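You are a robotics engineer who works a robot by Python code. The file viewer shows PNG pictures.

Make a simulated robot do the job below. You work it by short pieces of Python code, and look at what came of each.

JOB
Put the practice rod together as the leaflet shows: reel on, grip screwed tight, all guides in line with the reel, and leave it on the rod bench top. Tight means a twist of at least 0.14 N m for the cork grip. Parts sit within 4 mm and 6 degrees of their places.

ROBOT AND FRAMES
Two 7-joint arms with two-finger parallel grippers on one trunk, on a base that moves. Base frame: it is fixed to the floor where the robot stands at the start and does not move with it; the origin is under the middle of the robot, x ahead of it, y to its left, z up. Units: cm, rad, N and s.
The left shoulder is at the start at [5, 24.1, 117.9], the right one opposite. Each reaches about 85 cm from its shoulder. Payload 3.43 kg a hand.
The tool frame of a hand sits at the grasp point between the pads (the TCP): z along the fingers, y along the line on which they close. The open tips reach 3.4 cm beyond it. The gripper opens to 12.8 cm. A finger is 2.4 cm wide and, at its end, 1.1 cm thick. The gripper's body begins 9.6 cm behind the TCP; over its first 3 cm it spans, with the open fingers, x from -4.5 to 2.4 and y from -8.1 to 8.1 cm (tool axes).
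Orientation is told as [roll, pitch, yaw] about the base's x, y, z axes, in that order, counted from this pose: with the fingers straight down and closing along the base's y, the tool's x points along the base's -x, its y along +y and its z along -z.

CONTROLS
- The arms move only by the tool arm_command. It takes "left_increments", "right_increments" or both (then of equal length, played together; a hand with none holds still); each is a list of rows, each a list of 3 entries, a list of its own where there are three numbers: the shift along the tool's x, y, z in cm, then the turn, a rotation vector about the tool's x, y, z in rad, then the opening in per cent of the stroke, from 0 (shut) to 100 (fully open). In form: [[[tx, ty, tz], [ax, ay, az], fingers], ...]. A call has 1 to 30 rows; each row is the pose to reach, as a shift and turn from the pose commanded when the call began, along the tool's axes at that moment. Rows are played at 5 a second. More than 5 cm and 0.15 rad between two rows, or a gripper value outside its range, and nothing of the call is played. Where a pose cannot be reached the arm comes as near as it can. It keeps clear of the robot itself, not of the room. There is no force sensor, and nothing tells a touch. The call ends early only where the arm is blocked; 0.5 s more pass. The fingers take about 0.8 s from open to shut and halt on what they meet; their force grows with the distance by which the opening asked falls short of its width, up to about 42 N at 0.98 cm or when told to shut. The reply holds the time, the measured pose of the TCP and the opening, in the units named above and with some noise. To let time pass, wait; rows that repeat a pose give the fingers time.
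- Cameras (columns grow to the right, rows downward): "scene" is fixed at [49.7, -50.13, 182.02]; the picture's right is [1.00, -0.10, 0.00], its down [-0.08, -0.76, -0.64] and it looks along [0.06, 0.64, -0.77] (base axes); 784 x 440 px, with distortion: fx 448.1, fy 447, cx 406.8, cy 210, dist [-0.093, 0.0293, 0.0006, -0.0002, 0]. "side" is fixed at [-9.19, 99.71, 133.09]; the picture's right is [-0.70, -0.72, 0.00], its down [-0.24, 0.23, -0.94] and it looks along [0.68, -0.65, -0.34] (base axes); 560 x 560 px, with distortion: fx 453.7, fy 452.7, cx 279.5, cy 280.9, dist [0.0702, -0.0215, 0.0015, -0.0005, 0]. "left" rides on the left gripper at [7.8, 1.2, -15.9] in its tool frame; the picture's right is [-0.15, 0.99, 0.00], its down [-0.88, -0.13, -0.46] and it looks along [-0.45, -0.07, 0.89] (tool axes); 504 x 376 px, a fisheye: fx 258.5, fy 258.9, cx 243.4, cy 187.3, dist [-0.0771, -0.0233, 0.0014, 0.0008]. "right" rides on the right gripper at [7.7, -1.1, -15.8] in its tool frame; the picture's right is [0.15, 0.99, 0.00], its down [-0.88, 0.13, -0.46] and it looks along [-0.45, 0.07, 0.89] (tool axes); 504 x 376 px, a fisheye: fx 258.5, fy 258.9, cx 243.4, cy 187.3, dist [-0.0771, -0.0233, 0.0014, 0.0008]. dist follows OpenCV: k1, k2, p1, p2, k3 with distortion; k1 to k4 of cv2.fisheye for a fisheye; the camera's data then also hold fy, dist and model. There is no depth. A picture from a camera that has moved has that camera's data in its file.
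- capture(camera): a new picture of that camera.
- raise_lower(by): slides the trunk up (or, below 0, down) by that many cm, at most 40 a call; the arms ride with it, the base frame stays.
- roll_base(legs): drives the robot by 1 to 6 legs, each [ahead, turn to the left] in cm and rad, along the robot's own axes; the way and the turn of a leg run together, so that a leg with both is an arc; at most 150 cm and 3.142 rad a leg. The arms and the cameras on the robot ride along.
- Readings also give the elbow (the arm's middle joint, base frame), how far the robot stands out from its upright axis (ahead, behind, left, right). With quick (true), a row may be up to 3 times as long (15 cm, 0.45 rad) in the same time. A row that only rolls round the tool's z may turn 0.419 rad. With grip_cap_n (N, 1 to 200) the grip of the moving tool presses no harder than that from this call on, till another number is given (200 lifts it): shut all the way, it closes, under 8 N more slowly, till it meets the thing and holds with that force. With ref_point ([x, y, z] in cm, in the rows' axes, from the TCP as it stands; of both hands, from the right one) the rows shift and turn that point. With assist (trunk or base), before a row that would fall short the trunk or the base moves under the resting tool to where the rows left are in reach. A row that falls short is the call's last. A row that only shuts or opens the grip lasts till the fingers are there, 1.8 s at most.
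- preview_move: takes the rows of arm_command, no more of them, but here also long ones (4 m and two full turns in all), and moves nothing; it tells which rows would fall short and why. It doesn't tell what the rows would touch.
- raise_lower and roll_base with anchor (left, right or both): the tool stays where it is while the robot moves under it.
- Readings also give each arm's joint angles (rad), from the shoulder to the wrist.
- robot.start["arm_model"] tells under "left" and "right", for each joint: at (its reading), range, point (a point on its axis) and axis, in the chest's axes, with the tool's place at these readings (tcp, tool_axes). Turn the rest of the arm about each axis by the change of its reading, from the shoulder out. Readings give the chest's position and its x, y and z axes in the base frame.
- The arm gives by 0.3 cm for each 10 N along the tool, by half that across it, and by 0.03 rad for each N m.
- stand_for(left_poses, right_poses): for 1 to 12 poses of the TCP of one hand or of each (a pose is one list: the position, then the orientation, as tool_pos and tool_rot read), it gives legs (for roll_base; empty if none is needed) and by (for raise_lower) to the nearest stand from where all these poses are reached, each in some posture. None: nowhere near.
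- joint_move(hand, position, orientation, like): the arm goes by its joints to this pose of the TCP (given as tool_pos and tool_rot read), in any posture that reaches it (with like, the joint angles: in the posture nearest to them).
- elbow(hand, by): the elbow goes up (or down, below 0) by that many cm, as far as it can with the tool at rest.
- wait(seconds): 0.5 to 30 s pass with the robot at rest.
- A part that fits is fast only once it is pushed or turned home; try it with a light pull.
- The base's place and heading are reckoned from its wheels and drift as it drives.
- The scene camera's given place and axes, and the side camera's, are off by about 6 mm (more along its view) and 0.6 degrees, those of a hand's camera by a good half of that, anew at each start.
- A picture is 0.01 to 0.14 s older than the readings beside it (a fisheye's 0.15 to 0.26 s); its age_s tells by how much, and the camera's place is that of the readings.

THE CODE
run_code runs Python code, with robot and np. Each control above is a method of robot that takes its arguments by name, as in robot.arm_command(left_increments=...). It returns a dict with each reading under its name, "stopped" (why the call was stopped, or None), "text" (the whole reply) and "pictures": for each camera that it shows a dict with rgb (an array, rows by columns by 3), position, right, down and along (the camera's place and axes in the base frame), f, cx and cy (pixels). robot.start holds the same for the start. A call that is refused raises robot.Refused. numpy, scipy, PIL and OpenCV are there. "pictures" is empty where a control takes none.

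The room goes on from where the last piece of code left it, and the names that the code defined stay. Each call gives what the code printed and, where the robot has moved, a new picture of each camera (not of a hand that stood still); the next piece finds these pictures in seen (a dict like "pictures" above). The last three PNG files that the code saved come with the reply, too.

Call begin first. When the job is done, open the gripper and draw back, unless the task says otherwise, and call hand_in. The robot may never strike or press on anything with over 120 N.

Request:
begin()

```text
The code runs in /workdir/runs/start0.
time: 0.0
left_tool_pos: [36.55, 46.46, 117.61]
left_tool_rot: [0.0, -0.001, 0.001]
left_grip_width: 12.78
left_joint angles: [0.002, 2.178, 0.195, 1.613, 2.192, -1.705, 0.148]
left_elbow: [6.74, 49.52, 135.9]
right_tool_pos: [37.22, 2.15, 112.03]
right_tool_rot: [0.002, -0.001, 0.001]
right_grip_width: 12.8
right_joint angles: [1.803, 0.126, -1.26, 1.609, -1.314, 1.892, -1.58]
right_elbow: [35.15, -25.8, 125.64]
trunk travel left (down, up): [-35.0, 5.1]
robot x, y, heading: [-0.08, -0.23, 0.003]
stands out: [42.2, 28.0, 55.9, 32.0]
chest position: [-0.03, -0.02, 117.84]
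chest axes: [[1.0, 0.0, 0.0], [0.0, 1.0, 0.0], [0.0, 0.0, 1.0]]
at 0 s; pictures: scene, right, left, side
```

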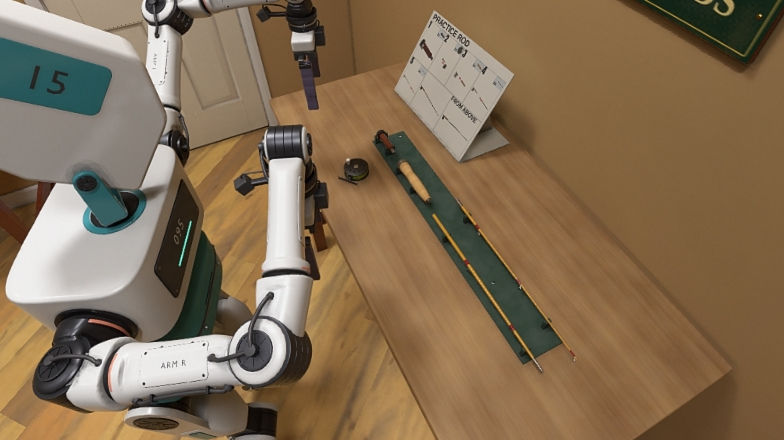

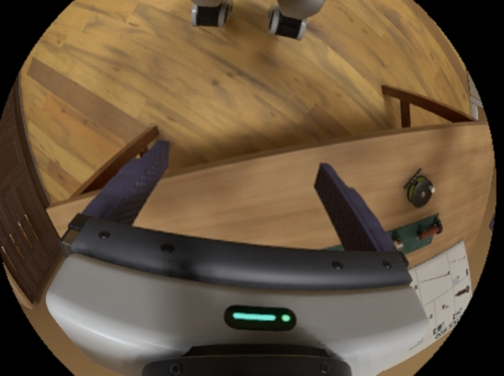

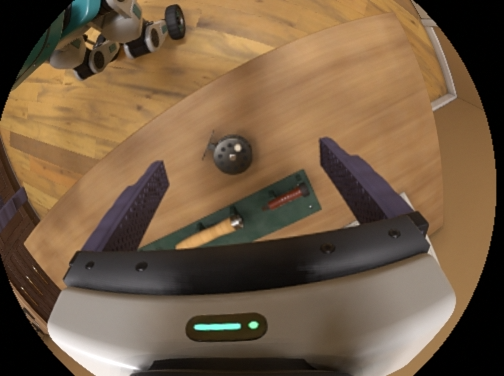

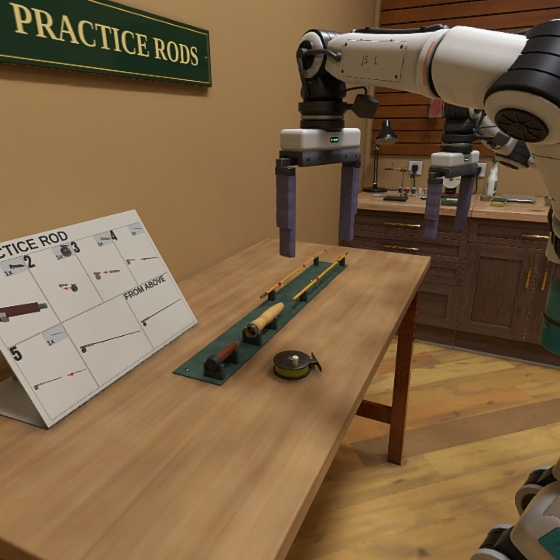

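```python
import numpy as np, cv2, os
from PIL import Image
print(robot.start.keys())
for k,v in robot.start.items():
    if k not in('pictures','text'): print(k,v)
for c,p in robot.start['pictures'].items():
    print(c,{k:v for k,v in p.items() if k!='rgb'})
def crop(img,x0,y0,x1,y1,s,name):
    im=Image.fromarray(img[y0:y1,x0:x1]).resize((int((x1-x0)*s),int((y1-y0)*s)),Image.LANCZOS); im.save(name)
P=robot.start['pictures']
crop(P['side']['rgb'],0,195,210,440,4.5,'a.png')
crop(P['scene']['rgb'],320,0,620,400,3,'b.png')
crop(P['side']['rgb'],160,240,380,400,5,'c.png')
print(os.listdir('.'))
```

```text
dict_keys(['stopped', 'text', 'time', 'left_tool_pos', 'left_tool_rot', 'left_grip_width', 'left_joint angles', 'left_elbow', 'right_tool_pos', 'right_tool_rot', 'right_grip_width', 'right_joint angles', 'right_elbow', 'trunk travel left (down, up)', 'robot x, y, heading', 'stands out', 'chest position', 'chest axes', 'pictures', 'arm_model'])
stopped None
time 0.0
left_tool_pos [36.55, 46.46, 117.61]
left_tool_rot [0.0, -0.001, 0.001]
left_grip_width 12.78
left_joint angles [0.002, 2.178, 0.195, 1.613, 2.192, -1.705, 0.148]
left_elbow [6.74, 49.52, 135.9]
right_tool_pos [37.22, 2.15, 112.03]
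right_tool_rot [0.002, -0.001, 0.001]
right_grip_width 12.8
right_joint angles [1.803, 0.126, -1.26, 1.609, -1.314, 1.892, -1.58]
right_elbow [35.15, -25.8, 125.64]
trunk travel left (down, up) [-35.0, 5.1]
robot x, y, heading [-0.08, -0.23, 0.003]
stands out [42.2, 28.0, 55.9, 32.0]
chest position [-0.03, -0.02, 117.84]
chest axes [[1.0, 0.0, 0.0], [0.0, 1.0, 0.0], [0.0, 0.0, 1.0]]
arm_model {'left': {'at': [0.00105, 2.17765, 0.19513, 1.61356, 2.19196, -1.70606, 0.14905], 'range': [[-1.15192, 2.96706], [-0.40143, 2.56563], [-2.56563, 2.56563], [0.03491, 2.51327], [-2.86234, 2.86234], [-2.00713, 2.00713], [-3.00197, 3.00197]], 'point': [[5.0, 17.68, 0.0], [5.0, 24.12, 0.0], [4.99, 31.75, 5.3], [6.94, 49.36, 18.0], [16.43, 49.59, 20.46], [36.42, 46.62, 23.23], [36.43, 46.62, 17.73]], 'axis': [[0.0, -1.0, 0.0], [1.0, 0.0, 0.0011], [0.0006, -0.8215, -0.5703], [0.1948, 0.5594, -0.8057], [-0.98, 0.1456, -0.1358], [-0.147, -0.9891, 0.0], [-0.001, 0.0002, 1.0]], 'slides': [False, False, False, False, False, False, False], 'tcp': [36.45, 46.62, -0.37], 'tool_axes': [[-1.0, -0.0016, -0.001], [-0.0016, 1.0, -0.0002], [0.001, -0.0002, -1.0]]}, 'right': {'at': [1.8038, 0.12654, -1.26065, 1.60972, -1.31353, 1.89176, -1.57987], 'range': [[-1.15192, 2.96706], [-0.40143, 2.56563], [-2.56563, 2.56563], [0.03491, 2.51327], [-2.86234, 2.86234], [-2.00713, 2.00713], [-3.00197, 3.00197]], 'point': [[5.0, -17.67, 0.0], [5.0, -24.11, 0.0], [13.98, -25.29, 2.13], [35.01, -26.14, 7.75], [37.03, -17.21, 11.26], [37.21, 2.15, 17.7], [37.21, 2.15, 12.2]], 'axis': [[0.0, -1.0, 0.0], [0.2309, 0.0, -0.973], [0.9652, -0.1262, 0.2291], [-0.2573, -0.3028, 0.9177], [0.0087, 0.9489, 0.3156], [-1.0, 0.0092, 0.0], [0.0, 0.0001, -1.0]], 'slides': [False, False, False, False, False, False, False], 'tcp': [37.21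, 2.15, -5.9], 'tool_axes': [[-1.0, 0.0001, 0.0], [0.0001, 1.0, 0.0001], [0.0, 0.0001, -1.0]]}}
scene {'position': array([ 49.7 , -50.13, 182.02]), 'right': array([ 0.9952, -0.0977,  0.    ]), 'down': array([-0.0751, -0.7643, -0.6405]), 'along': array([ 0.0626,  0.6374, -0.768 ]), 'f': 448.1, 'cx': 406.8, 'cy': 210.0, 'fy': 447.0, 'dist': array([-0.093 ,  0.0293,  0.0006, -0.0002,  0.    ]), 'model': 'radial', 'age_s': 0.065}
right {'position': array([ 29.48,   0.97, 127.76]), 'right': array([-0.1471,  0.9891,  0.0014]), 'down': array([0.8808, 0.1304, 0.4551]), 'along': array([ 0.4499,  0.0681, -0.8904]), 'f': 258.5, 'cx': 243.4, 'cy': 187.3, 'fy': 258.9, 'dist': array([-0.0771, -0.0233,  0.0014,  0.0008]), 'model': 'fisheye', 'age_s': 0.255}
left {'position': array([ 28.61,  47.79, 133.42]), 'right': array([1.461e-01, 9.893e-01, 5.000e-04]), 'down': array([ 0.8803, -0.1302,  0.4561]), 'along': array([ 0.4513, -0.0663, -0.89  ]), 'f': 258.5, 'cx': 243.4, 'cy': 187.3, 'fy': 258.9, 'dist': array([-0.0771, -0.0233,  0.0014,  0.0008]), 'model': 'fisheye', 'age_s': 0.232}
side {'position': array([ -9.19,  99.71, 133.09]), 'right': array([-0.6956, -0.7185,  0.    ]), 'down': array([-0.242 ,  0.2343, -0.9415]), 'along': array([ 0.6765, -0.6549, -0.3369]), 'f': 453.7, 'cx': 279.5, 'cy': 280.9, 'fy': 452.7, 'dist': array([ 0.0702, -0.0215,  0.0015, -0.0005,  0.    ]), 'model': 'radial', 'age_s': 0.104}
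['now.json', '.link', '.new', 'a.png', '.mark', 'c.png', '.shown', 'printed.txt', 'pics', 'b.png']
at 0 s; pictures: a.png, b.png, c.png
```

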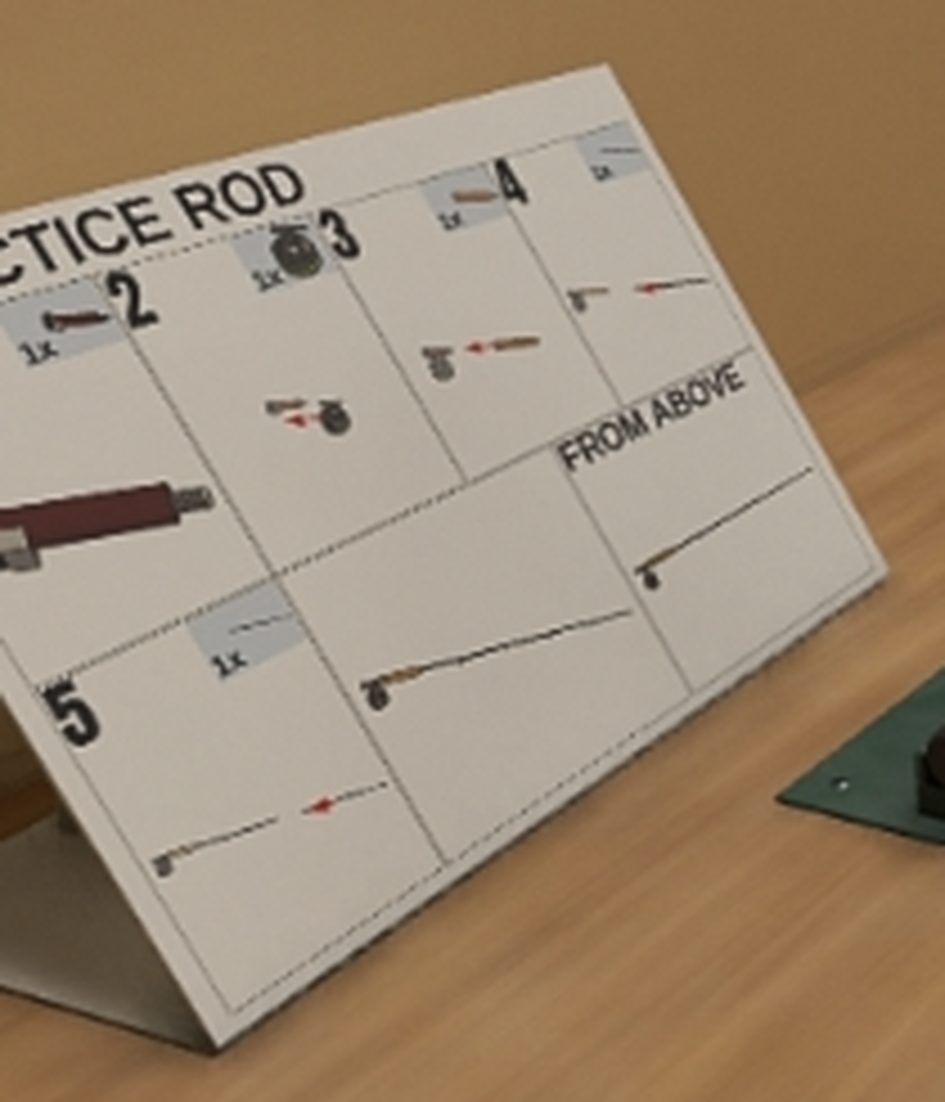

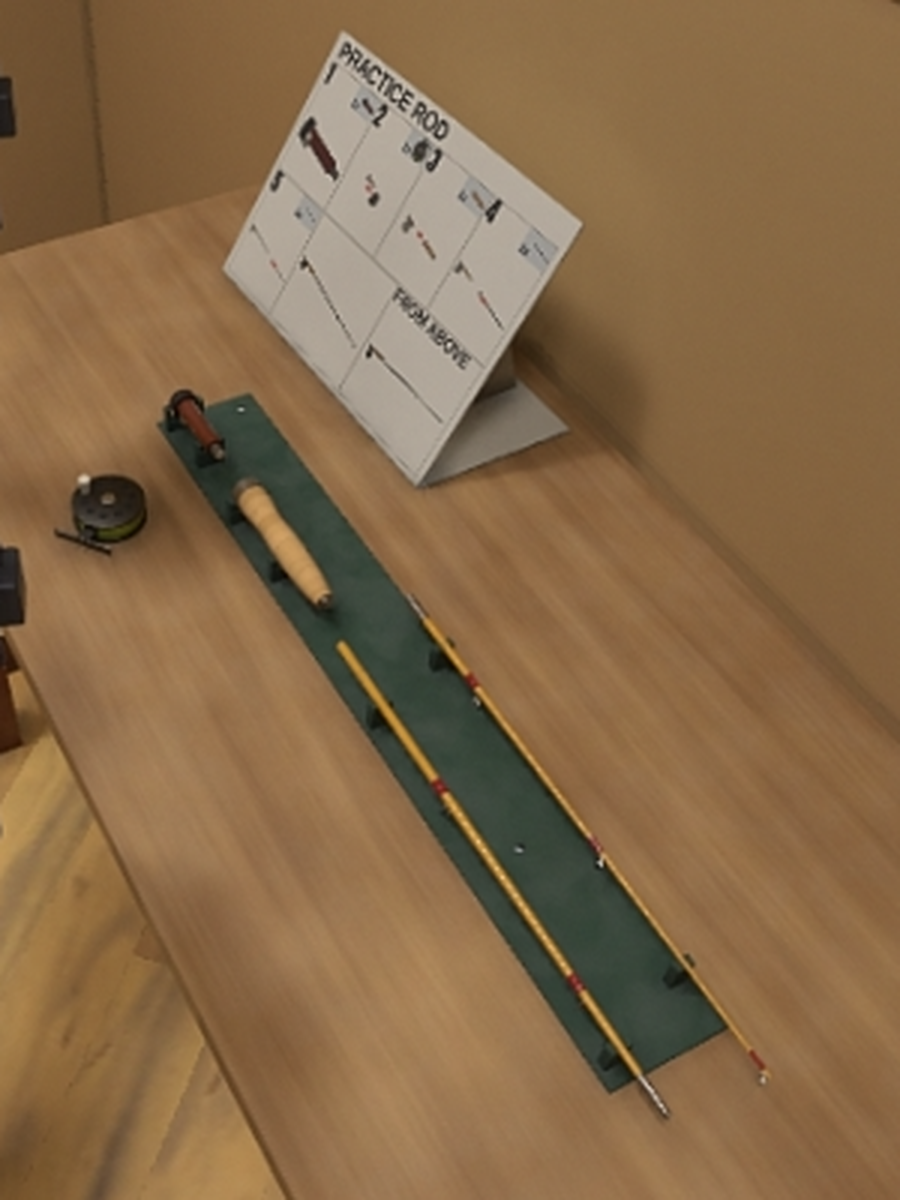

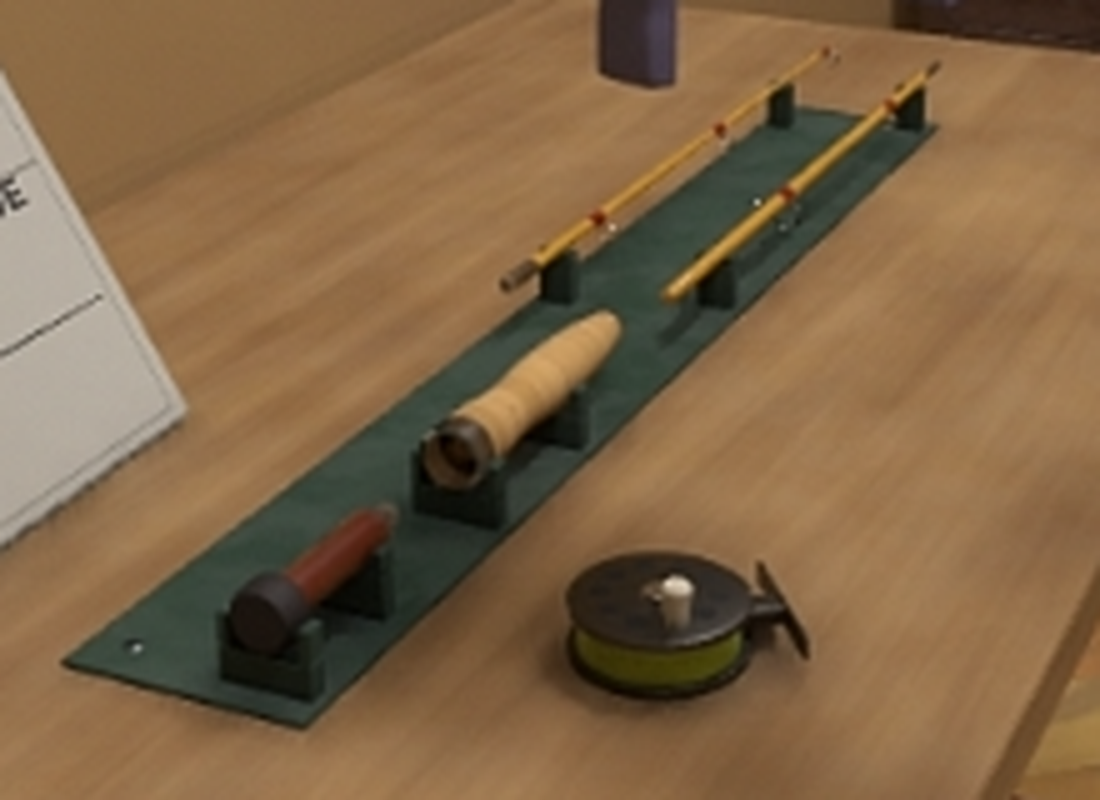

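```python
lib = r'''
import numpy as np, cv2, time
from PIL import Image, ImageDraw
from scipy.spatial.transform import Rotation as Rot
from scipy.optimize import least_squares
np.set_printoptions(precision=3,suppress=True,linewidth=160)
R0=np.diag([-1.,1,-1])
def rpy2R(r): return Rot.from_euler('xyz',r).as_matrix()@R0
def R2rpy(R): return Rot.from_matrix(R@R0.T).as_euler('xyz')
def unit(v): v=np.array(v,float); return v/np.linalg.norm(v)
def rv(v): return Rot.from_rotvec(np.array(v,float)).as_matrix()
def camR(p):
    M=np.array([p['right'],p['down'],p['along']]).T
    u,s,vt=np.linalg.svd(M); return u@vt
def Kmat(p): return np.array([[p['f'],0,p['cx']],[0,p['fy'],p['cy']],[0,0,1.]])
def proj(p,X):
    X=np.atleast_2d(np.array(X,float)); Xc=(X-p['position'])@camR(p)
    d=np.array(p['dist'],float)
    if p['model']=='fisheye':
        r=np.hypot(Xc[:,0],Xc[:,1]); th=np.arctan2(r,Xc[:,2])
        td=th*(1+d[0]*th**2+d[1]*th**4+d[2]*th**6+d[3]*th**8); s=td/np.maximum(r,1e-9)
        return np.c_[p['f']*Xc[:,0]*s+p['cx'],p['fy']*Xc[:,1]*s+p['cy']]
    return cv2.projectPoints(Xc.reshape(-1,1,3),np.zeros(3),np.zeros(3),Kmat(p),d)[0].reshape(-1,2)
def ray(p,uv):
    uv=np.array(uv,float).reshape(1,1,2); d=np.array(p['dist'],float)
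    if p['model']=='fisheye':
        x=(uv[0,0,0]-p['cx'])/p['f']; y=(uv[0,0,1]-p['cy'])/p['fy']; td=np.hypot(x,y); th=td
        for i in range(30):
            f=th*(1+d[0]*th**2+d[1]*th**4+d[2]*th**6+d[3]*th**8)-td
            th-=f/(1+3*d[0]*th**2+5*d[1]*th**4+7*d[2]*th**6+9*d[3]*th**8)
        v=np.array([x/max(td,1e-9)*np.sin(th),y/max(td,1e-9)*np.sin(th),np.cos(th)])
    else:
        n=cv2.undistortPointsIter(uv,Kmat(p),d,None,None,(3,50,1e-9)).ravel(); v=unit([n[0],n[1],1])
    return camR(p)@v
def tri(*obs):
    A=np.zeros((3,3)); b=np.zeros(3)
    for p,uv in obs:
        d=ray(p,uv); M=np.eye(3)-np.outer(d,d); A+=M; b+=M@p['position']
    X=np.linalg.solve(A,b)
    return X,[np.round(proj(p,X)[0]-np.array(uv),1).tolist() for p,uv in obs]
def onz(p,uv,z):
    d=ray(p,uv); return p['position']+d*(z-p['position'][2])/d[2]
def onplane(p,uv,P0,n):
    d=ray(p,uv); return p['position']+d*((np.array(P0)-p['position'])@n)/(d@n)
def zoom(p,x0,y0,x1,y1,s,name,pts=None,grid=10,gamma=1.0,lines=None):
    img=p['rgb'] if isinstance(p,dict) else p
    x0=int(max(0,x0));y0=int(max(0,y0));x1=int(min(img.shape[1],x1));y1=int(min(img.shape[0],y1))
    a=img[y0:y1,x0:x1]
    if gamma!=1: a=(255*(a/255.)**gamma).astype(np.uint8)
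    im=Image.fromarray(a).resize((int((x1-x0)*s),int((y1-y0)*s)),Image.BICUBIC); d=ImageDraw.Draw(im)
    T=lambda u,v:((u-x0+.5)*s,(v-y0+.5)*s)
    if grid:
        for u in range((x0//grid+1)*grid,x1,grid):
            X,_=T(u,0); d.line([X,0,X,7],fill=(0,255,255)); d.text((X-8,8),str(u),fill=(0,255,255))
        for v in range((y0//grid+1)*grid,y1,grid):
            _,Y=T(0,v); d.line([0,Y,7,Y],fill=(0,255,255)); d.text((9,Y-5),str(v),fill=(0,255,255))
        for u in range((x0//grid+1)*grid,x1,grid):
            for v in range((y0//grid+1)*grid,y1,grid):
                X,Y=T(u,v); d.point([X,Y],fill=(0,255,255))
    if pts is not None:
        for q in np.atleast_2d(pts):
            X,Y=T(*q); d.line([X-4,Y,X+4,Y],fill=(255,0,255)); d.line([X,Y-4,X,Y+4],fill=(255,0,255))
    if lines is not None:
        for L in lines:
            d.line([c for q in L for c in T(*q)],fill=(0,255,0))
    if name: im.save(name)
    return im
'''
open('lib.py','w').write(lib); exec(lib)
S0=P['scene'];D0=P['side'];L0=P['left'];Rr0=P['right']
sc=lambda x,y:(320+x/3-.5,y/3-.5)
sd=lambda x,y:(160+x/5-.5,240+y/5-.5)
for n,a,b in [('mat c1',(157,425),(305,727)),('mat c2',(251,393),(62,662)),('mat c3',(612,1092),(940,125)),('knob',(84,480),(678,585)),('stud',(220,455),(392,515)),('butt start',(342,645),(668,296)),('butt end',(667,1113),(938,64)),('tip start',(412,597),(505,286)),('tip end',(762,1070),(828,52)),('cork end',(327,605),(612,318))]:
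    print(n,*tri((S0,sc(*a)),(D0,sd(*b))))
print('leaflet',tri((S0,sc(418,485)),(D0,(888/4.5,195+573/4.5))),tri((S0,sc(223,268)),(D0,(217/4.5,195+1050/4.5))),tri((S0,sc(582,222)),(D0,(607/4.5,195+63/4.5))))
```

```text
mat c1 [49.281 57.761 87.558] [[0.3, -0.3], [0.7, 0.4]]
mat c2 [59.478 61.668 87.635] [[-0.1, 0.1], [-0.1, -0.1]]
mat c3 [ 78.578 -17.036  87.192] [[0.7, -0.6], [0.6, 0.3]]
knob [41.953 45.903 91.604] [[0.6, -0.5], [1.1, 0.6]]
stud [55.25  48.899 90.728] [[0.1, -0.1], [0.1, 0.1]]
butt start [64.161 23.754 90.488] [[0.5, -0.5], [0.6, 0.4]]
butt end [ 81.168 -19.981  90.26 ] [[1.0, -0.9], [0.7, 0.4]]
tip start [71.141 28.625 90.462] [[0.1, -0.1], [0.1, 0.1]]
tip end [ 88.934 -17.644  89.987] [[0.9, -0.8], [0.6, 0.4]]
cork end [63.446 28.316 90.786] [[0.6, -0.6], [0.8, 0.5]]
leaflet (array([74.794, 45.595, 87.731]), [[-0.3, 0.4], [-0.5, -0.4]]) (array([58.12 , 84.001, 88.082]), [[-0.3, 0.6], [-1.2, -1.0]]) (array([ 88.534,  51.316, 113.707]), [[-0.5, 1.2], [-1.0, -1.3]])
at 0 s; pictures: none, as the robot has not moved
```

```python
lib2 = r'''
ST={'r':None,'grip':{'left':100.,'right':100.}}
def upd(r):
    if r is not None and 'left_tool_pos' in r: ST['r']=r
    return r
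def pose(h,r=None):
    r=r or ST['r']; return np.array(r[h+'_tool_pos'],float),rpy2R(r[h+'_tool_rot'])
def show(r=None):
    r=r or ST['r']
    print('t',r['time'],'stopped',r['stopped'])
    for h in('left','right'):
        print(' ',h,r[h+'_tool_pos'],r[h+'_tool_rot'],'w',r[h+'_grip_width'],'q',r[h+'_joint angles'],'elb',r[h+'_elbow'])
def interp(p0,Ra,p1,Rb,ds,da,nmin=1):
    w=Rot.from_matrix(Ra.T@Rb).as_rotvec()
    n=int(max(nmin,np.ceil(np.linalg.norm(p1-p0)/ds),np.ceil(np.linalg.norm(w)/da)))
    return n,w
def rows_to(h,p1,Rb,g,n):
    p0,Ra=pose(h); w=Rot.from_matrix(Ra.T@Rb).as_rotvec(); t=Ra.T@(np.array(p1)-p0)
    return [[(t*k/n).tolist(),(w*k/n).tolist(),float(g)] for k in range(1,n+1)]
def goto(left=None,right=None,ds=3.,da=0.12,preview=False,**kw):
    tg={h:v for h,v in(('left',left),('right',right)) if v is not None}
    while True:
        n=1
        for h,v in tg.items():
            p0,Ra=pose(h); n=max(n,interp(p0,Ra,np.array(v[0],float),v[1],ds,da)[0])
        args={}
        for h,v in tg.items():
            g=v[2] if len(v)>2 else ST['grip'][h]
            args[h+'_increments']=rows_to(h,v[0],v[1],g,min(n,30) if preview else n)[:30]
            if not preview: ST['grip'][h]=g
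        if preview:
            r=robot.preview_move(**args); print(r['text']); return r
        r=upd(robot.arm_command(**args,**kw))
        if r['stopped']: print('STOPPED',r['stopped']); return r
        if n<=30: break
    for h,v in tg.items():
        p0,Ra=pose(h); e=np.linalg.norm(p0-v[0]); ea=np.linalg.norm(Rot.from_matrix(Ra.T@v[1]).as_rotvec())
        if e>0.3 or ea>0.03: print('off',h,p0-v[0],round(ea,3))
    return r
def rel(h,d=(0,0,0),w=(0,0,0),g=None,n=None,base=True,ds=2.,da=0.1,hold=0,**kw):
    # shift d and turn w (base axes if base) from the commanded pose
    p0,Ra=pose(h); d=np.array(d,float); w=np.array(w,float)
    if base: d=Ra.T@d; w=Ra.T@w
    if 'ref' in kw: kw['ref_point']=(Ra.T@(np.array(kw.pop('ref'))-p0)).tolist()
    if g is None: g=ST['grip'][h]
    ST['grip'][h]=g
    n=n or int(max(1,np.ceil(np.linalg.norm(d)/ds),np.ceil(np.linalg.norm(w)/da)))
    rows=[[(d*k/n).tolist(),(w*k/n).tolist(),float(g)] for k in range(1,n+1)]
    rows+=[rows[-1]]*hold
    r=upd(robot.arm_command(**{h+'_increments':rows},**kw))
    if r['stopped']: print('STOPPED',r['stopped'])
    return r
def grip(h,g,**kw):
    r=rel(h,g=g,hold=2,**kw); print(h,'width',r[h+'_grip_width']); return r
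def cap(c):
    r=robot.capture(camera=c); return r['pictures'][c]
'''
open('lib2.py','w').write(lib2); exec(lib2)
upd(robot.start)
for n,uv in [('front-left',(272,99)),('back right',(733,369)),('front edge',(437,439)),('front edge2',(350,265)),('right edge',(640,439)),('back',(530,152))]:
    print(n,onz(S0,uv,87.2))
print(onz(D0,(431,257),87.2),onz(D0,(268,238),87.2),onz(D0,(287,559),87.2))
a=0.3735
goto(left=([56,59,107],rpy2R([0,-0.2,a+0.15])),preview=True)
```

```text
front-left [14.982 84.265 87.2  ]
back right [124.852 -24.182  87.2  ]
front edge [ 57.599 -30.374  87.2  ]
front edge2 [41.51  12.064 87.2  ]
right edge [ 97.856 -35.195  87.2  ]
back [98.    48.333 87.2  ]
[ 64.038 -44.887  87.2  ] [123.664 -22.374  87.2  ] [17.297 72.912 87.2  ]
every row is in reach
at 0 s; pictures: scene, side
```

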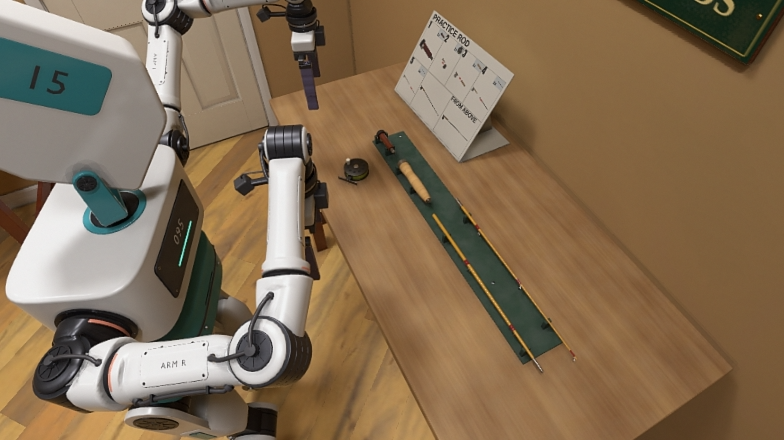

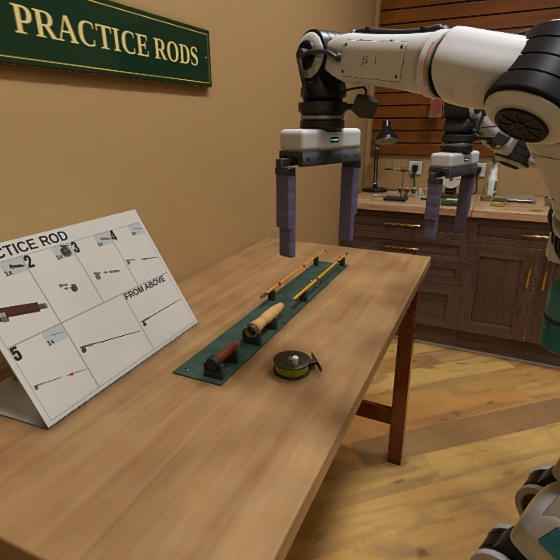

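```python
def camtool(h):
    if h=='left': return np.array([7.8,1.2,-15.9])
    return np.array([7.7,-1.1,-15.8])
Rl=rpy2R([0,-0.84,0.41+0.1])
c=np.array([50.9,57.8,115.5])
tp=c-Rl@camtool('left'); print(tp)
goto(left=(tp,Rl),preview=True)
r=goto(left=(tp,Rl)); show()
p=cap('left'); LF1=p
Image.fromarray(p['rgb'][::-1,::-1]).resize((1512,1128),Image.BICUBIC).save('a.png')
```

```text
[ 66.363  65.074 110.696]
every row is in reach
t 2.9 stopped None
  left [66.25, 65.03, 110.77] [0.001, -0.832, 0.51] w 12.78 q [-0.902, 2.285, 0.442, 0.881, 1.97, -0.639, 0.405] elb [22.45, 47.12, 129.32]
  right [37.21, 2.15, 112.05] [0.002, -0.001, 0.001] w 12.8 q [1.805, 0.126, -1.26, 1.611, -1.314, 1.892, -1.58] elb [35.15, -25.8, 125.64]
at 3 s; pictures: scene, left, side, a.png
```

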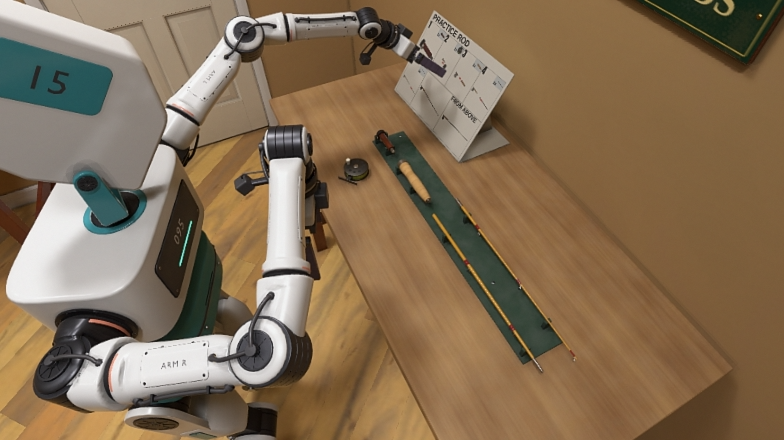

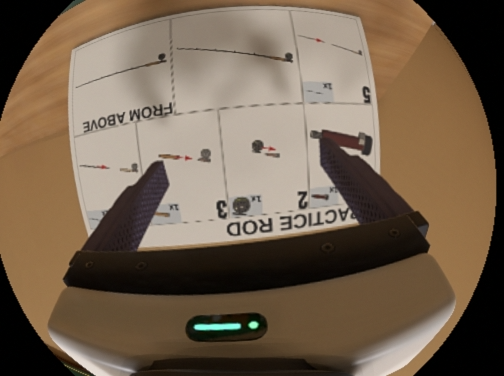

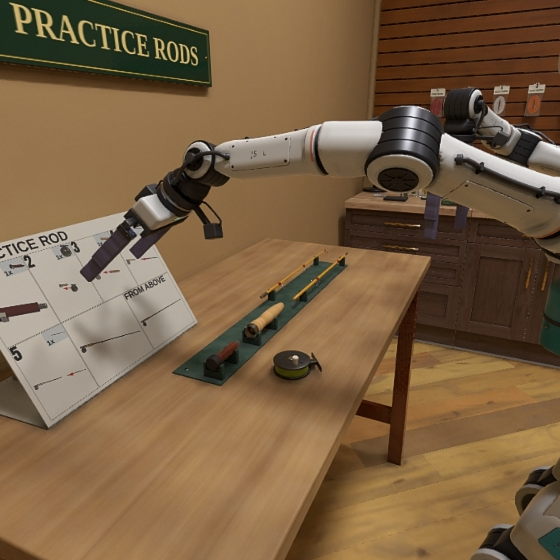

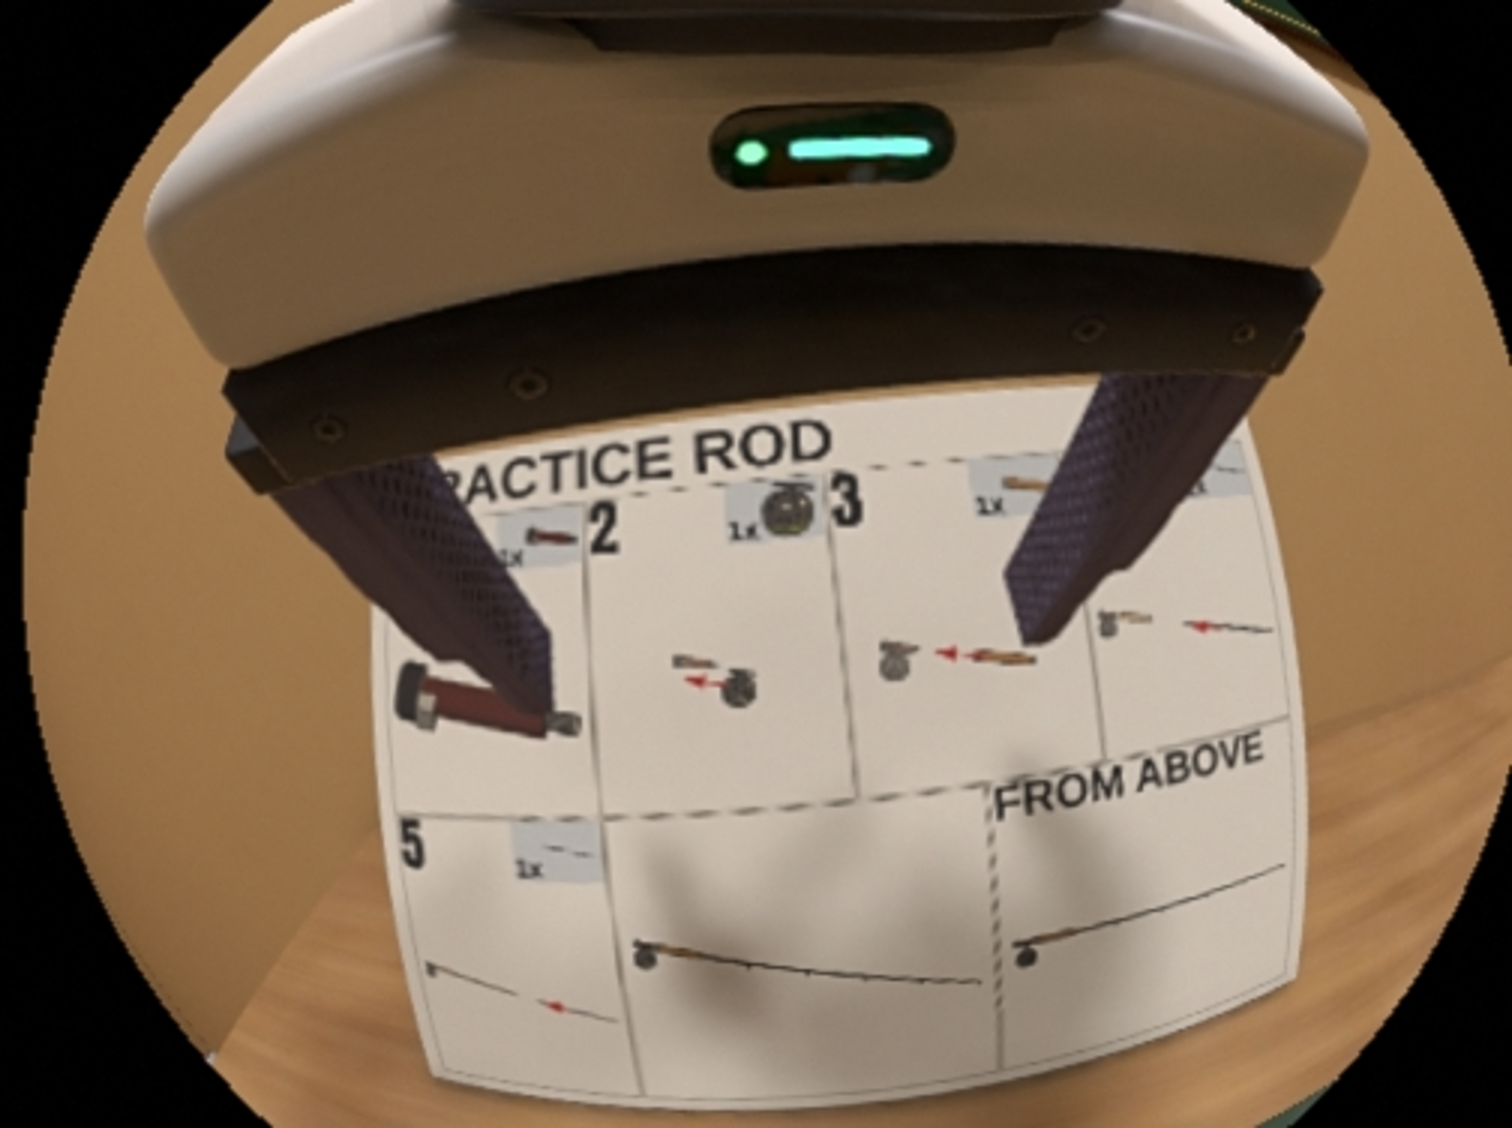

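```python
A=np.array([58.12,84.0,88.08]);B=np.array([74.79,45.6,87.73]);C=np.array([88.53,51.3,113.7])
ex=unit(B-A); ey=unit((C-B)-((C-B)@ex)*ex); nl=np.cross(ex,ey); print(nl,np.linalg.norm(B-A),np.linalg.norm(C-B))
def rect(p,O,ex,ey,w,h,s):
    xs,ys=np.meshgrid(np.arange(int(w*s))/s,h-np.arange(int(h*s))/s)
    X=O+xs[...,None]*ex+ys[...,None]*ey
    uv=proj(p,X.reshape(-1,3)).reshape(xs.shape+(2,)).astype(np.float32)
    return cv2.remap(p['rgb'],uv[...,0],uv[...,1],cv2.INTER_CUBIC)
def capavg(c,n=4):
    ps=[cap(c) for i in range(n)]
    p=dict(ps[-1]); p['rgb']=np.mean([q['rgb'] for q in ps],0).round().astype(np.uint8)
    for k in('position','right','down','along'): p[k]=np.mean([q[k] for q in ps],0)
    return p
p0,Ra=pose('left'); print((p0+Ra[:,2]*3.4-A)@nl)
r=rel('left',-nl*3+ey*3)
LF2=capavg('left')
Image.fromarray(rect(LF2,A+ey*13,ex,ey,32,17,48)).save('a.png')
Image.fromarray(rect(LF1,A,ex,ey,42,14,36)).save('b.png')
```

```text
[-0.794 -0.349  0.497] 41.86372415349595 29.92855659733693
8.136433555660515
at 4 s; pictures: scene, left, side, a.png, b.png
```

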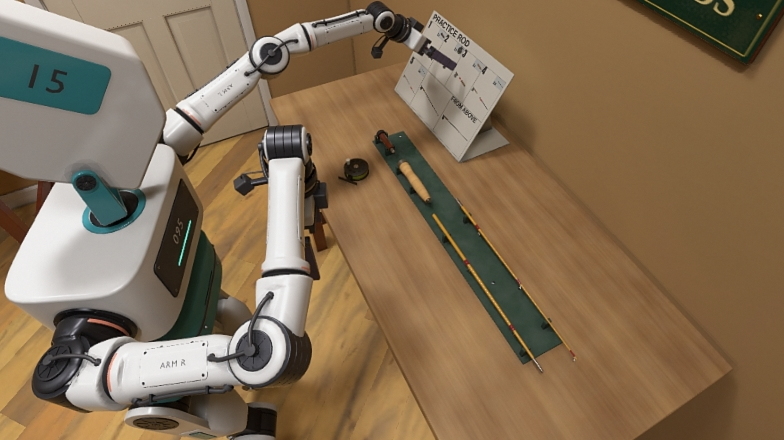

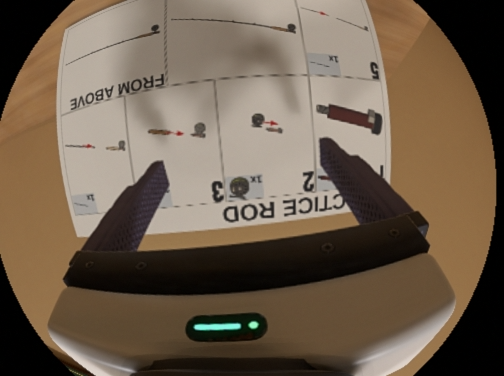

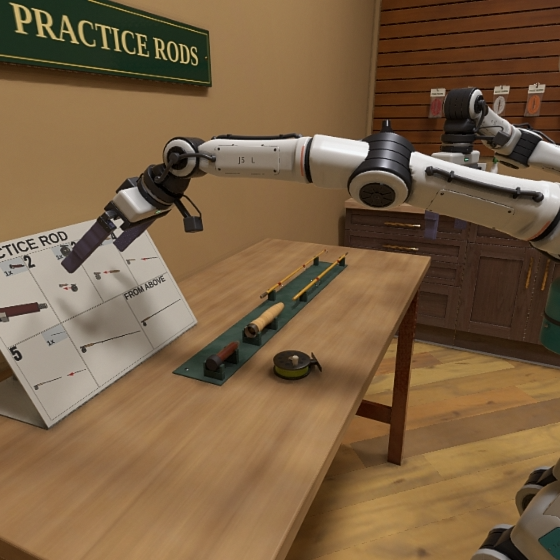

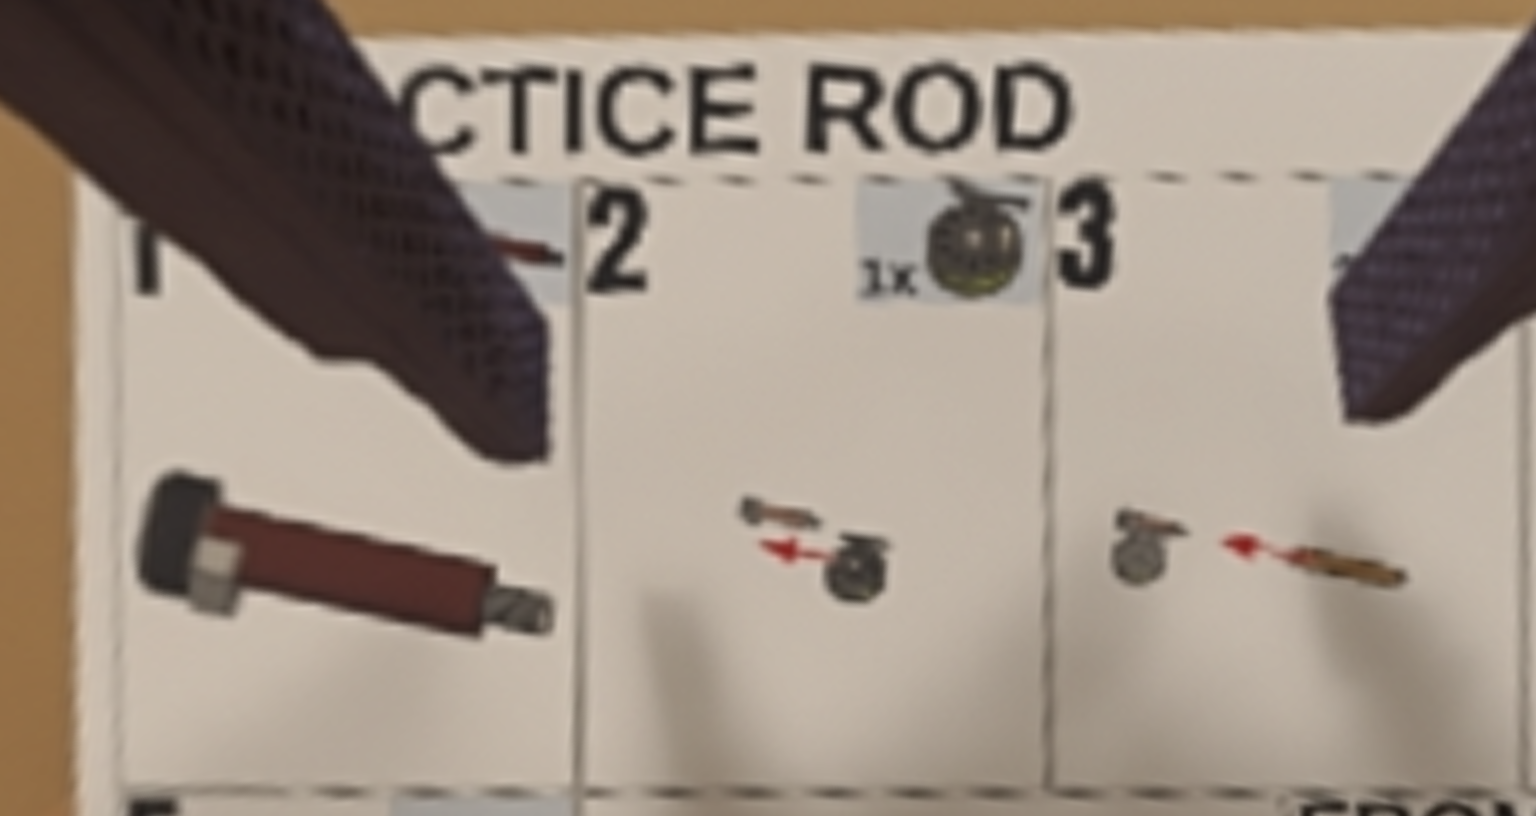

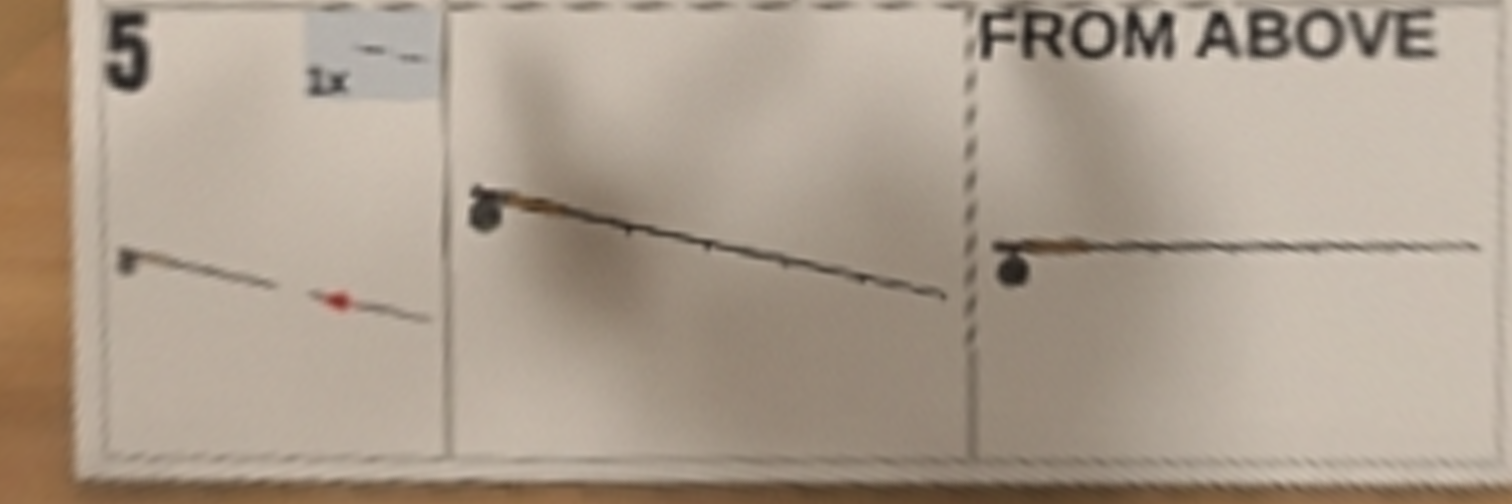

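```python
goto(left=([40,36,114],rpy2R([0,0,0])),right=([40,-22,114],rpy2R([0,0,0])))
show(); print(ST['r']['stands out'])
r=upd(robot.roll_base(legs=[[0,0.371],[8,0]])); show(); print(r['text'])
```

```text
t 7.5 stopped None
  left [39.96, 35.96, 114.23] [-0.006, 0.002, 0.003] w 12.78 q [-0.236, 2.306, 0.4, 1.761, 2.288, -1.511, 0.408] elb [11.7, 46.75, 137.81]
  right [39.92, -21.96, 114.05] [0.003, -0.001, 0.001] w 12.8 q [2.096, 0.846, -1.583, 1.84, -1.122, 1.836, -2.089] elb [24.47, -45.91, 129.12]
[44.5, 28.0, 53.9, 52.1]
t 9.9 stopped None
  left [31.99, 50.87, 114.05] [-0.003, 0.004, 0.367] w 12.78 q [-0.237, 2.306, 0.4, 1.759, 2.286, -1.51, 0.407] elb [1.92, 50.69, 138.38]
  right [52.64, -3.34, 113.91] [-0.001, 0.001, 0.366] w 12.8 q [2.094, 0.846, -1.583, 1.841, -1.124, 1.836, -2.087] elb [46.47, -31.35, 128.99]
time: 9.9
left_tool_pos: [31.99, 50.87, 114.05]
left_tool_rot: [-0.003, 0.004, 0.367]
left_grip_width: 12.78
left_joint angles: [-0.237, 2.306, 0.4, 1.759, 2.286, -1.51, 0.407]
left_elbow: [1.92, 50.69, 138.38]
right_tool_pos: [52.64, -3.34, 113.91]
right_tool_rot: [-0.001, 0.001, 0.366]
right_grip_width: 12.8
right_joint angles: [2.094, 0.846, -1.583, 1.841, -1.124, 1.836, -2.087]
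right_elbow: [46.47, -31.35, 128.99]
trunk travel left (down, up): [-35.0, 5.1]
robot x, y, heading: [7.45, 2.96, 0.363]
stands out: [44.6, 28.0, 53.9, 52.1]
chest position: [7.53, 2.83, 117.8]
chest axes: [[0.934, 0.3572, -0.0006], [-0.3572, 0.934, 0.0], [0.0006, 0.0002, 1.0]]
at 10 s; pictures: scene, right, left, side
```

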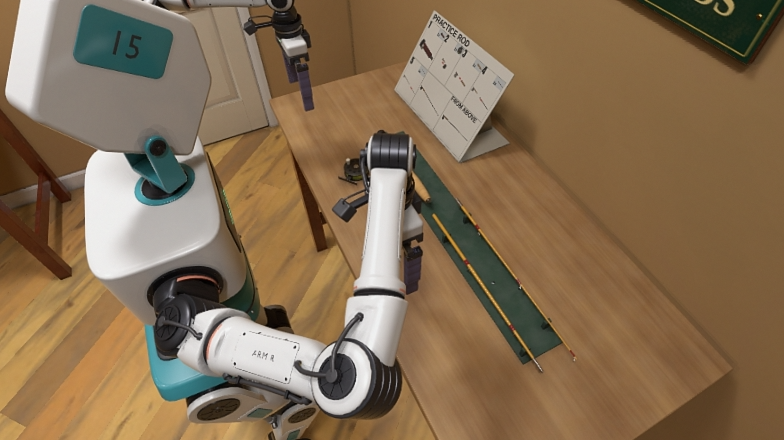

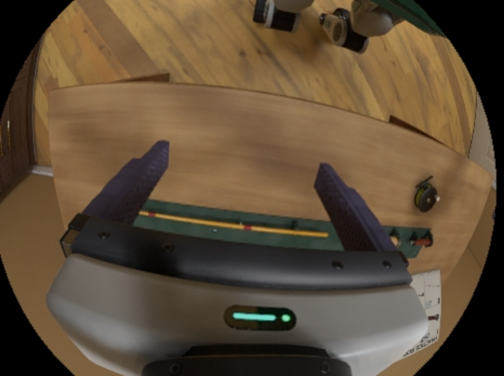

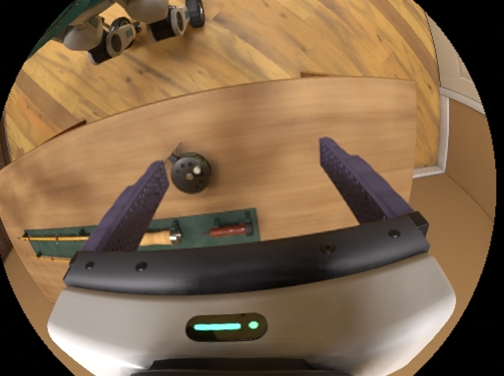

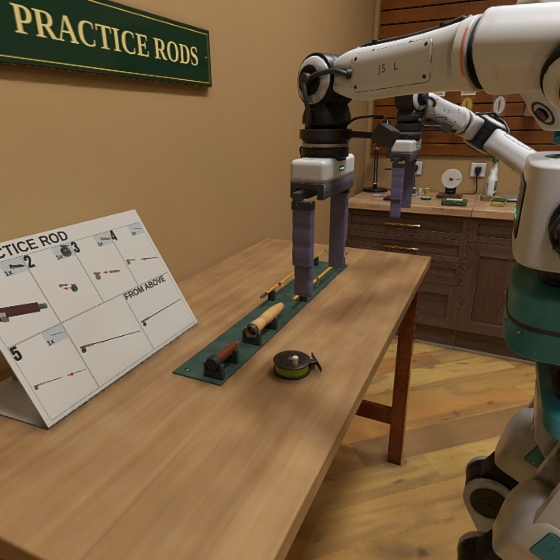

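```python
lib3=r'''
YAW=0.3735; AW=rv([0,0,YAW])
def W(x): return np.array(x,float)@AW
def Bs(x): return np.array(x,float)@AW.T
def pose(h,r=None):
    r=r or ST['r']; return W(r[h+'_tool_pos']),AW.T@rpy2R(r[h+'_tool_rot'])
def toW(p):
    p=dict(p)
    for k in('position','right','down','along'): p[k]=W(p[k])
    return p
def cap(c):
    r=robot.capture(camera=c); return toW(r['pictures'][c])
def show(r=None):
    r=r or ST['r']
    print('t',r['time'],'stopped',r['stopped'],'chest',W(r['chest position']))
    for h in('left','right'):
        p,R=pose(h,r); print(' ',h,p.round(2),R2rpy(R).round(3),'w',r[h+'_grip_width'],'q',np.round(r[h+'_joint angles'],2),'elb',W(r[h+'_elbow']).round(0))
def capavg(c,n=3):
    ps=[cap(c) for i in range(n)]
    p=dict(ps[-1]); p['rgb']=np.mean([q['rgb'] for q in ps],0).round().astype(np.uint8)
    for k in('position','right','down','along'): p[k]=np.mean([q[k] for q in ps],0)
    p['poses']={h:pose(h) for h in('left','right')}
    return p
def look(p,X,half,s,name,**kw):
    uv=proj(p,X)[0]; hx,hy=(half,half) if np.isscalar(half) else half
    return zoom(p,uv[0]-hx,uv[1]-hy,uv[0]+hx,uv[1]+hy,s,name,**kw)
def jm(h,p,R,like=None):
    kw={} if like is None else {'like':list(like)}
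    return upd(robot.joint_move(hand=h,position=Bs(p).tolist(),orientation=R2rpy(AW@R).tolist(),**kw))
def hcat(ims,name):
    H=max(i.size[1] for i in ims); Wd=sum(i.size[0] for i in ims); o=Image.new('RGB',(Wd,H)); x=0
    for i in ims: o.paste(i,(x,0)); x+=i.size[0]
    if name: o.save(name)
    return o
def vcat(ims,name):
    H=sum(i.size[1] for i in ims); Wd=max(i.size[0] for i in ims); o=Image.new('RGB',(Wd,H)); y=0
    for i in ims: o.paste(i,(0,y)); y+=i.size[1]
    if name: o.save(name)
    return o
'''
open('lib3.py','w').write(lib3); exec(lib3)
S0w=toW(S0); D0w=toW(D0)
show()
print(W([55.25,48.9,90.7]),W([41.95,45.9,91.6]),W([63.4,28.3,90.8]),W([64.16,23.75,90.5]),W([81.17,-19.98,90.3]),W([71.14,28.6,90.5]),W([88.9,-17.6,90]))
r=robot.capture(camera='left'); print(r.keys())
goto(left=([72,28,98],rpy2R([0,0,0])))
V1=capavg('left'); show()
look(V1,[69.3,27,90.7],(110,70),6,'a.png',gamma=0.7)
```

```text
t 9.9 stopped None chest [  8.043  -0.113 117.8  ]
  left [ 48.35  35.69 114.05] [-0.003  0.004 -0.007] w 12.78 q [-0.24  2.31  0.4   1.76  2.29 -1.51  0.41] elb [ 20.  46. 138.]
  right [ 47.79 -22.32 113.91] [-0.001  0.001 -0.008] w 12.8 q [ 2.09  0.85 -1.58  1.84 -1.12  1.84 -2.09] elb [ 32. -46. 129.]
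[69.283 25.369 90.7  ] [55.806 27.429 91.6  ] [69.355  3.216 90.8  ] [68.402 -1.298 90.5  ] [ 68.284 -48.22   90.3  ] [76.671  0.671 90.5  ] [ 76.349 -48.824  90.   ]
dict_keys(['stopped', 'text', 'taken', 'pictures'])
off left [-5.334  1.488  3.36 ] 0.005
t 12.0 stopped None chest [  8.008  -0.12  117.77 ]
  left [ 66.67  29.49 101.36] [-0.001  0.    -0.005] w 12.78 q [-1.15  2.57  0.99  1.08  2.04 -1.45  0.38] elb [ 39.  39. 128.]
  right [ 47.66 -22.37 113.95] [-0.001  0.001 -0.008] w 12.8 q [ 2.1   0.84 -1.58  1.84 -1.12  1.84 -2.09] elb [ 32. -47. 129.]
at 12 s; pictures: scene, left, side, a.png
```

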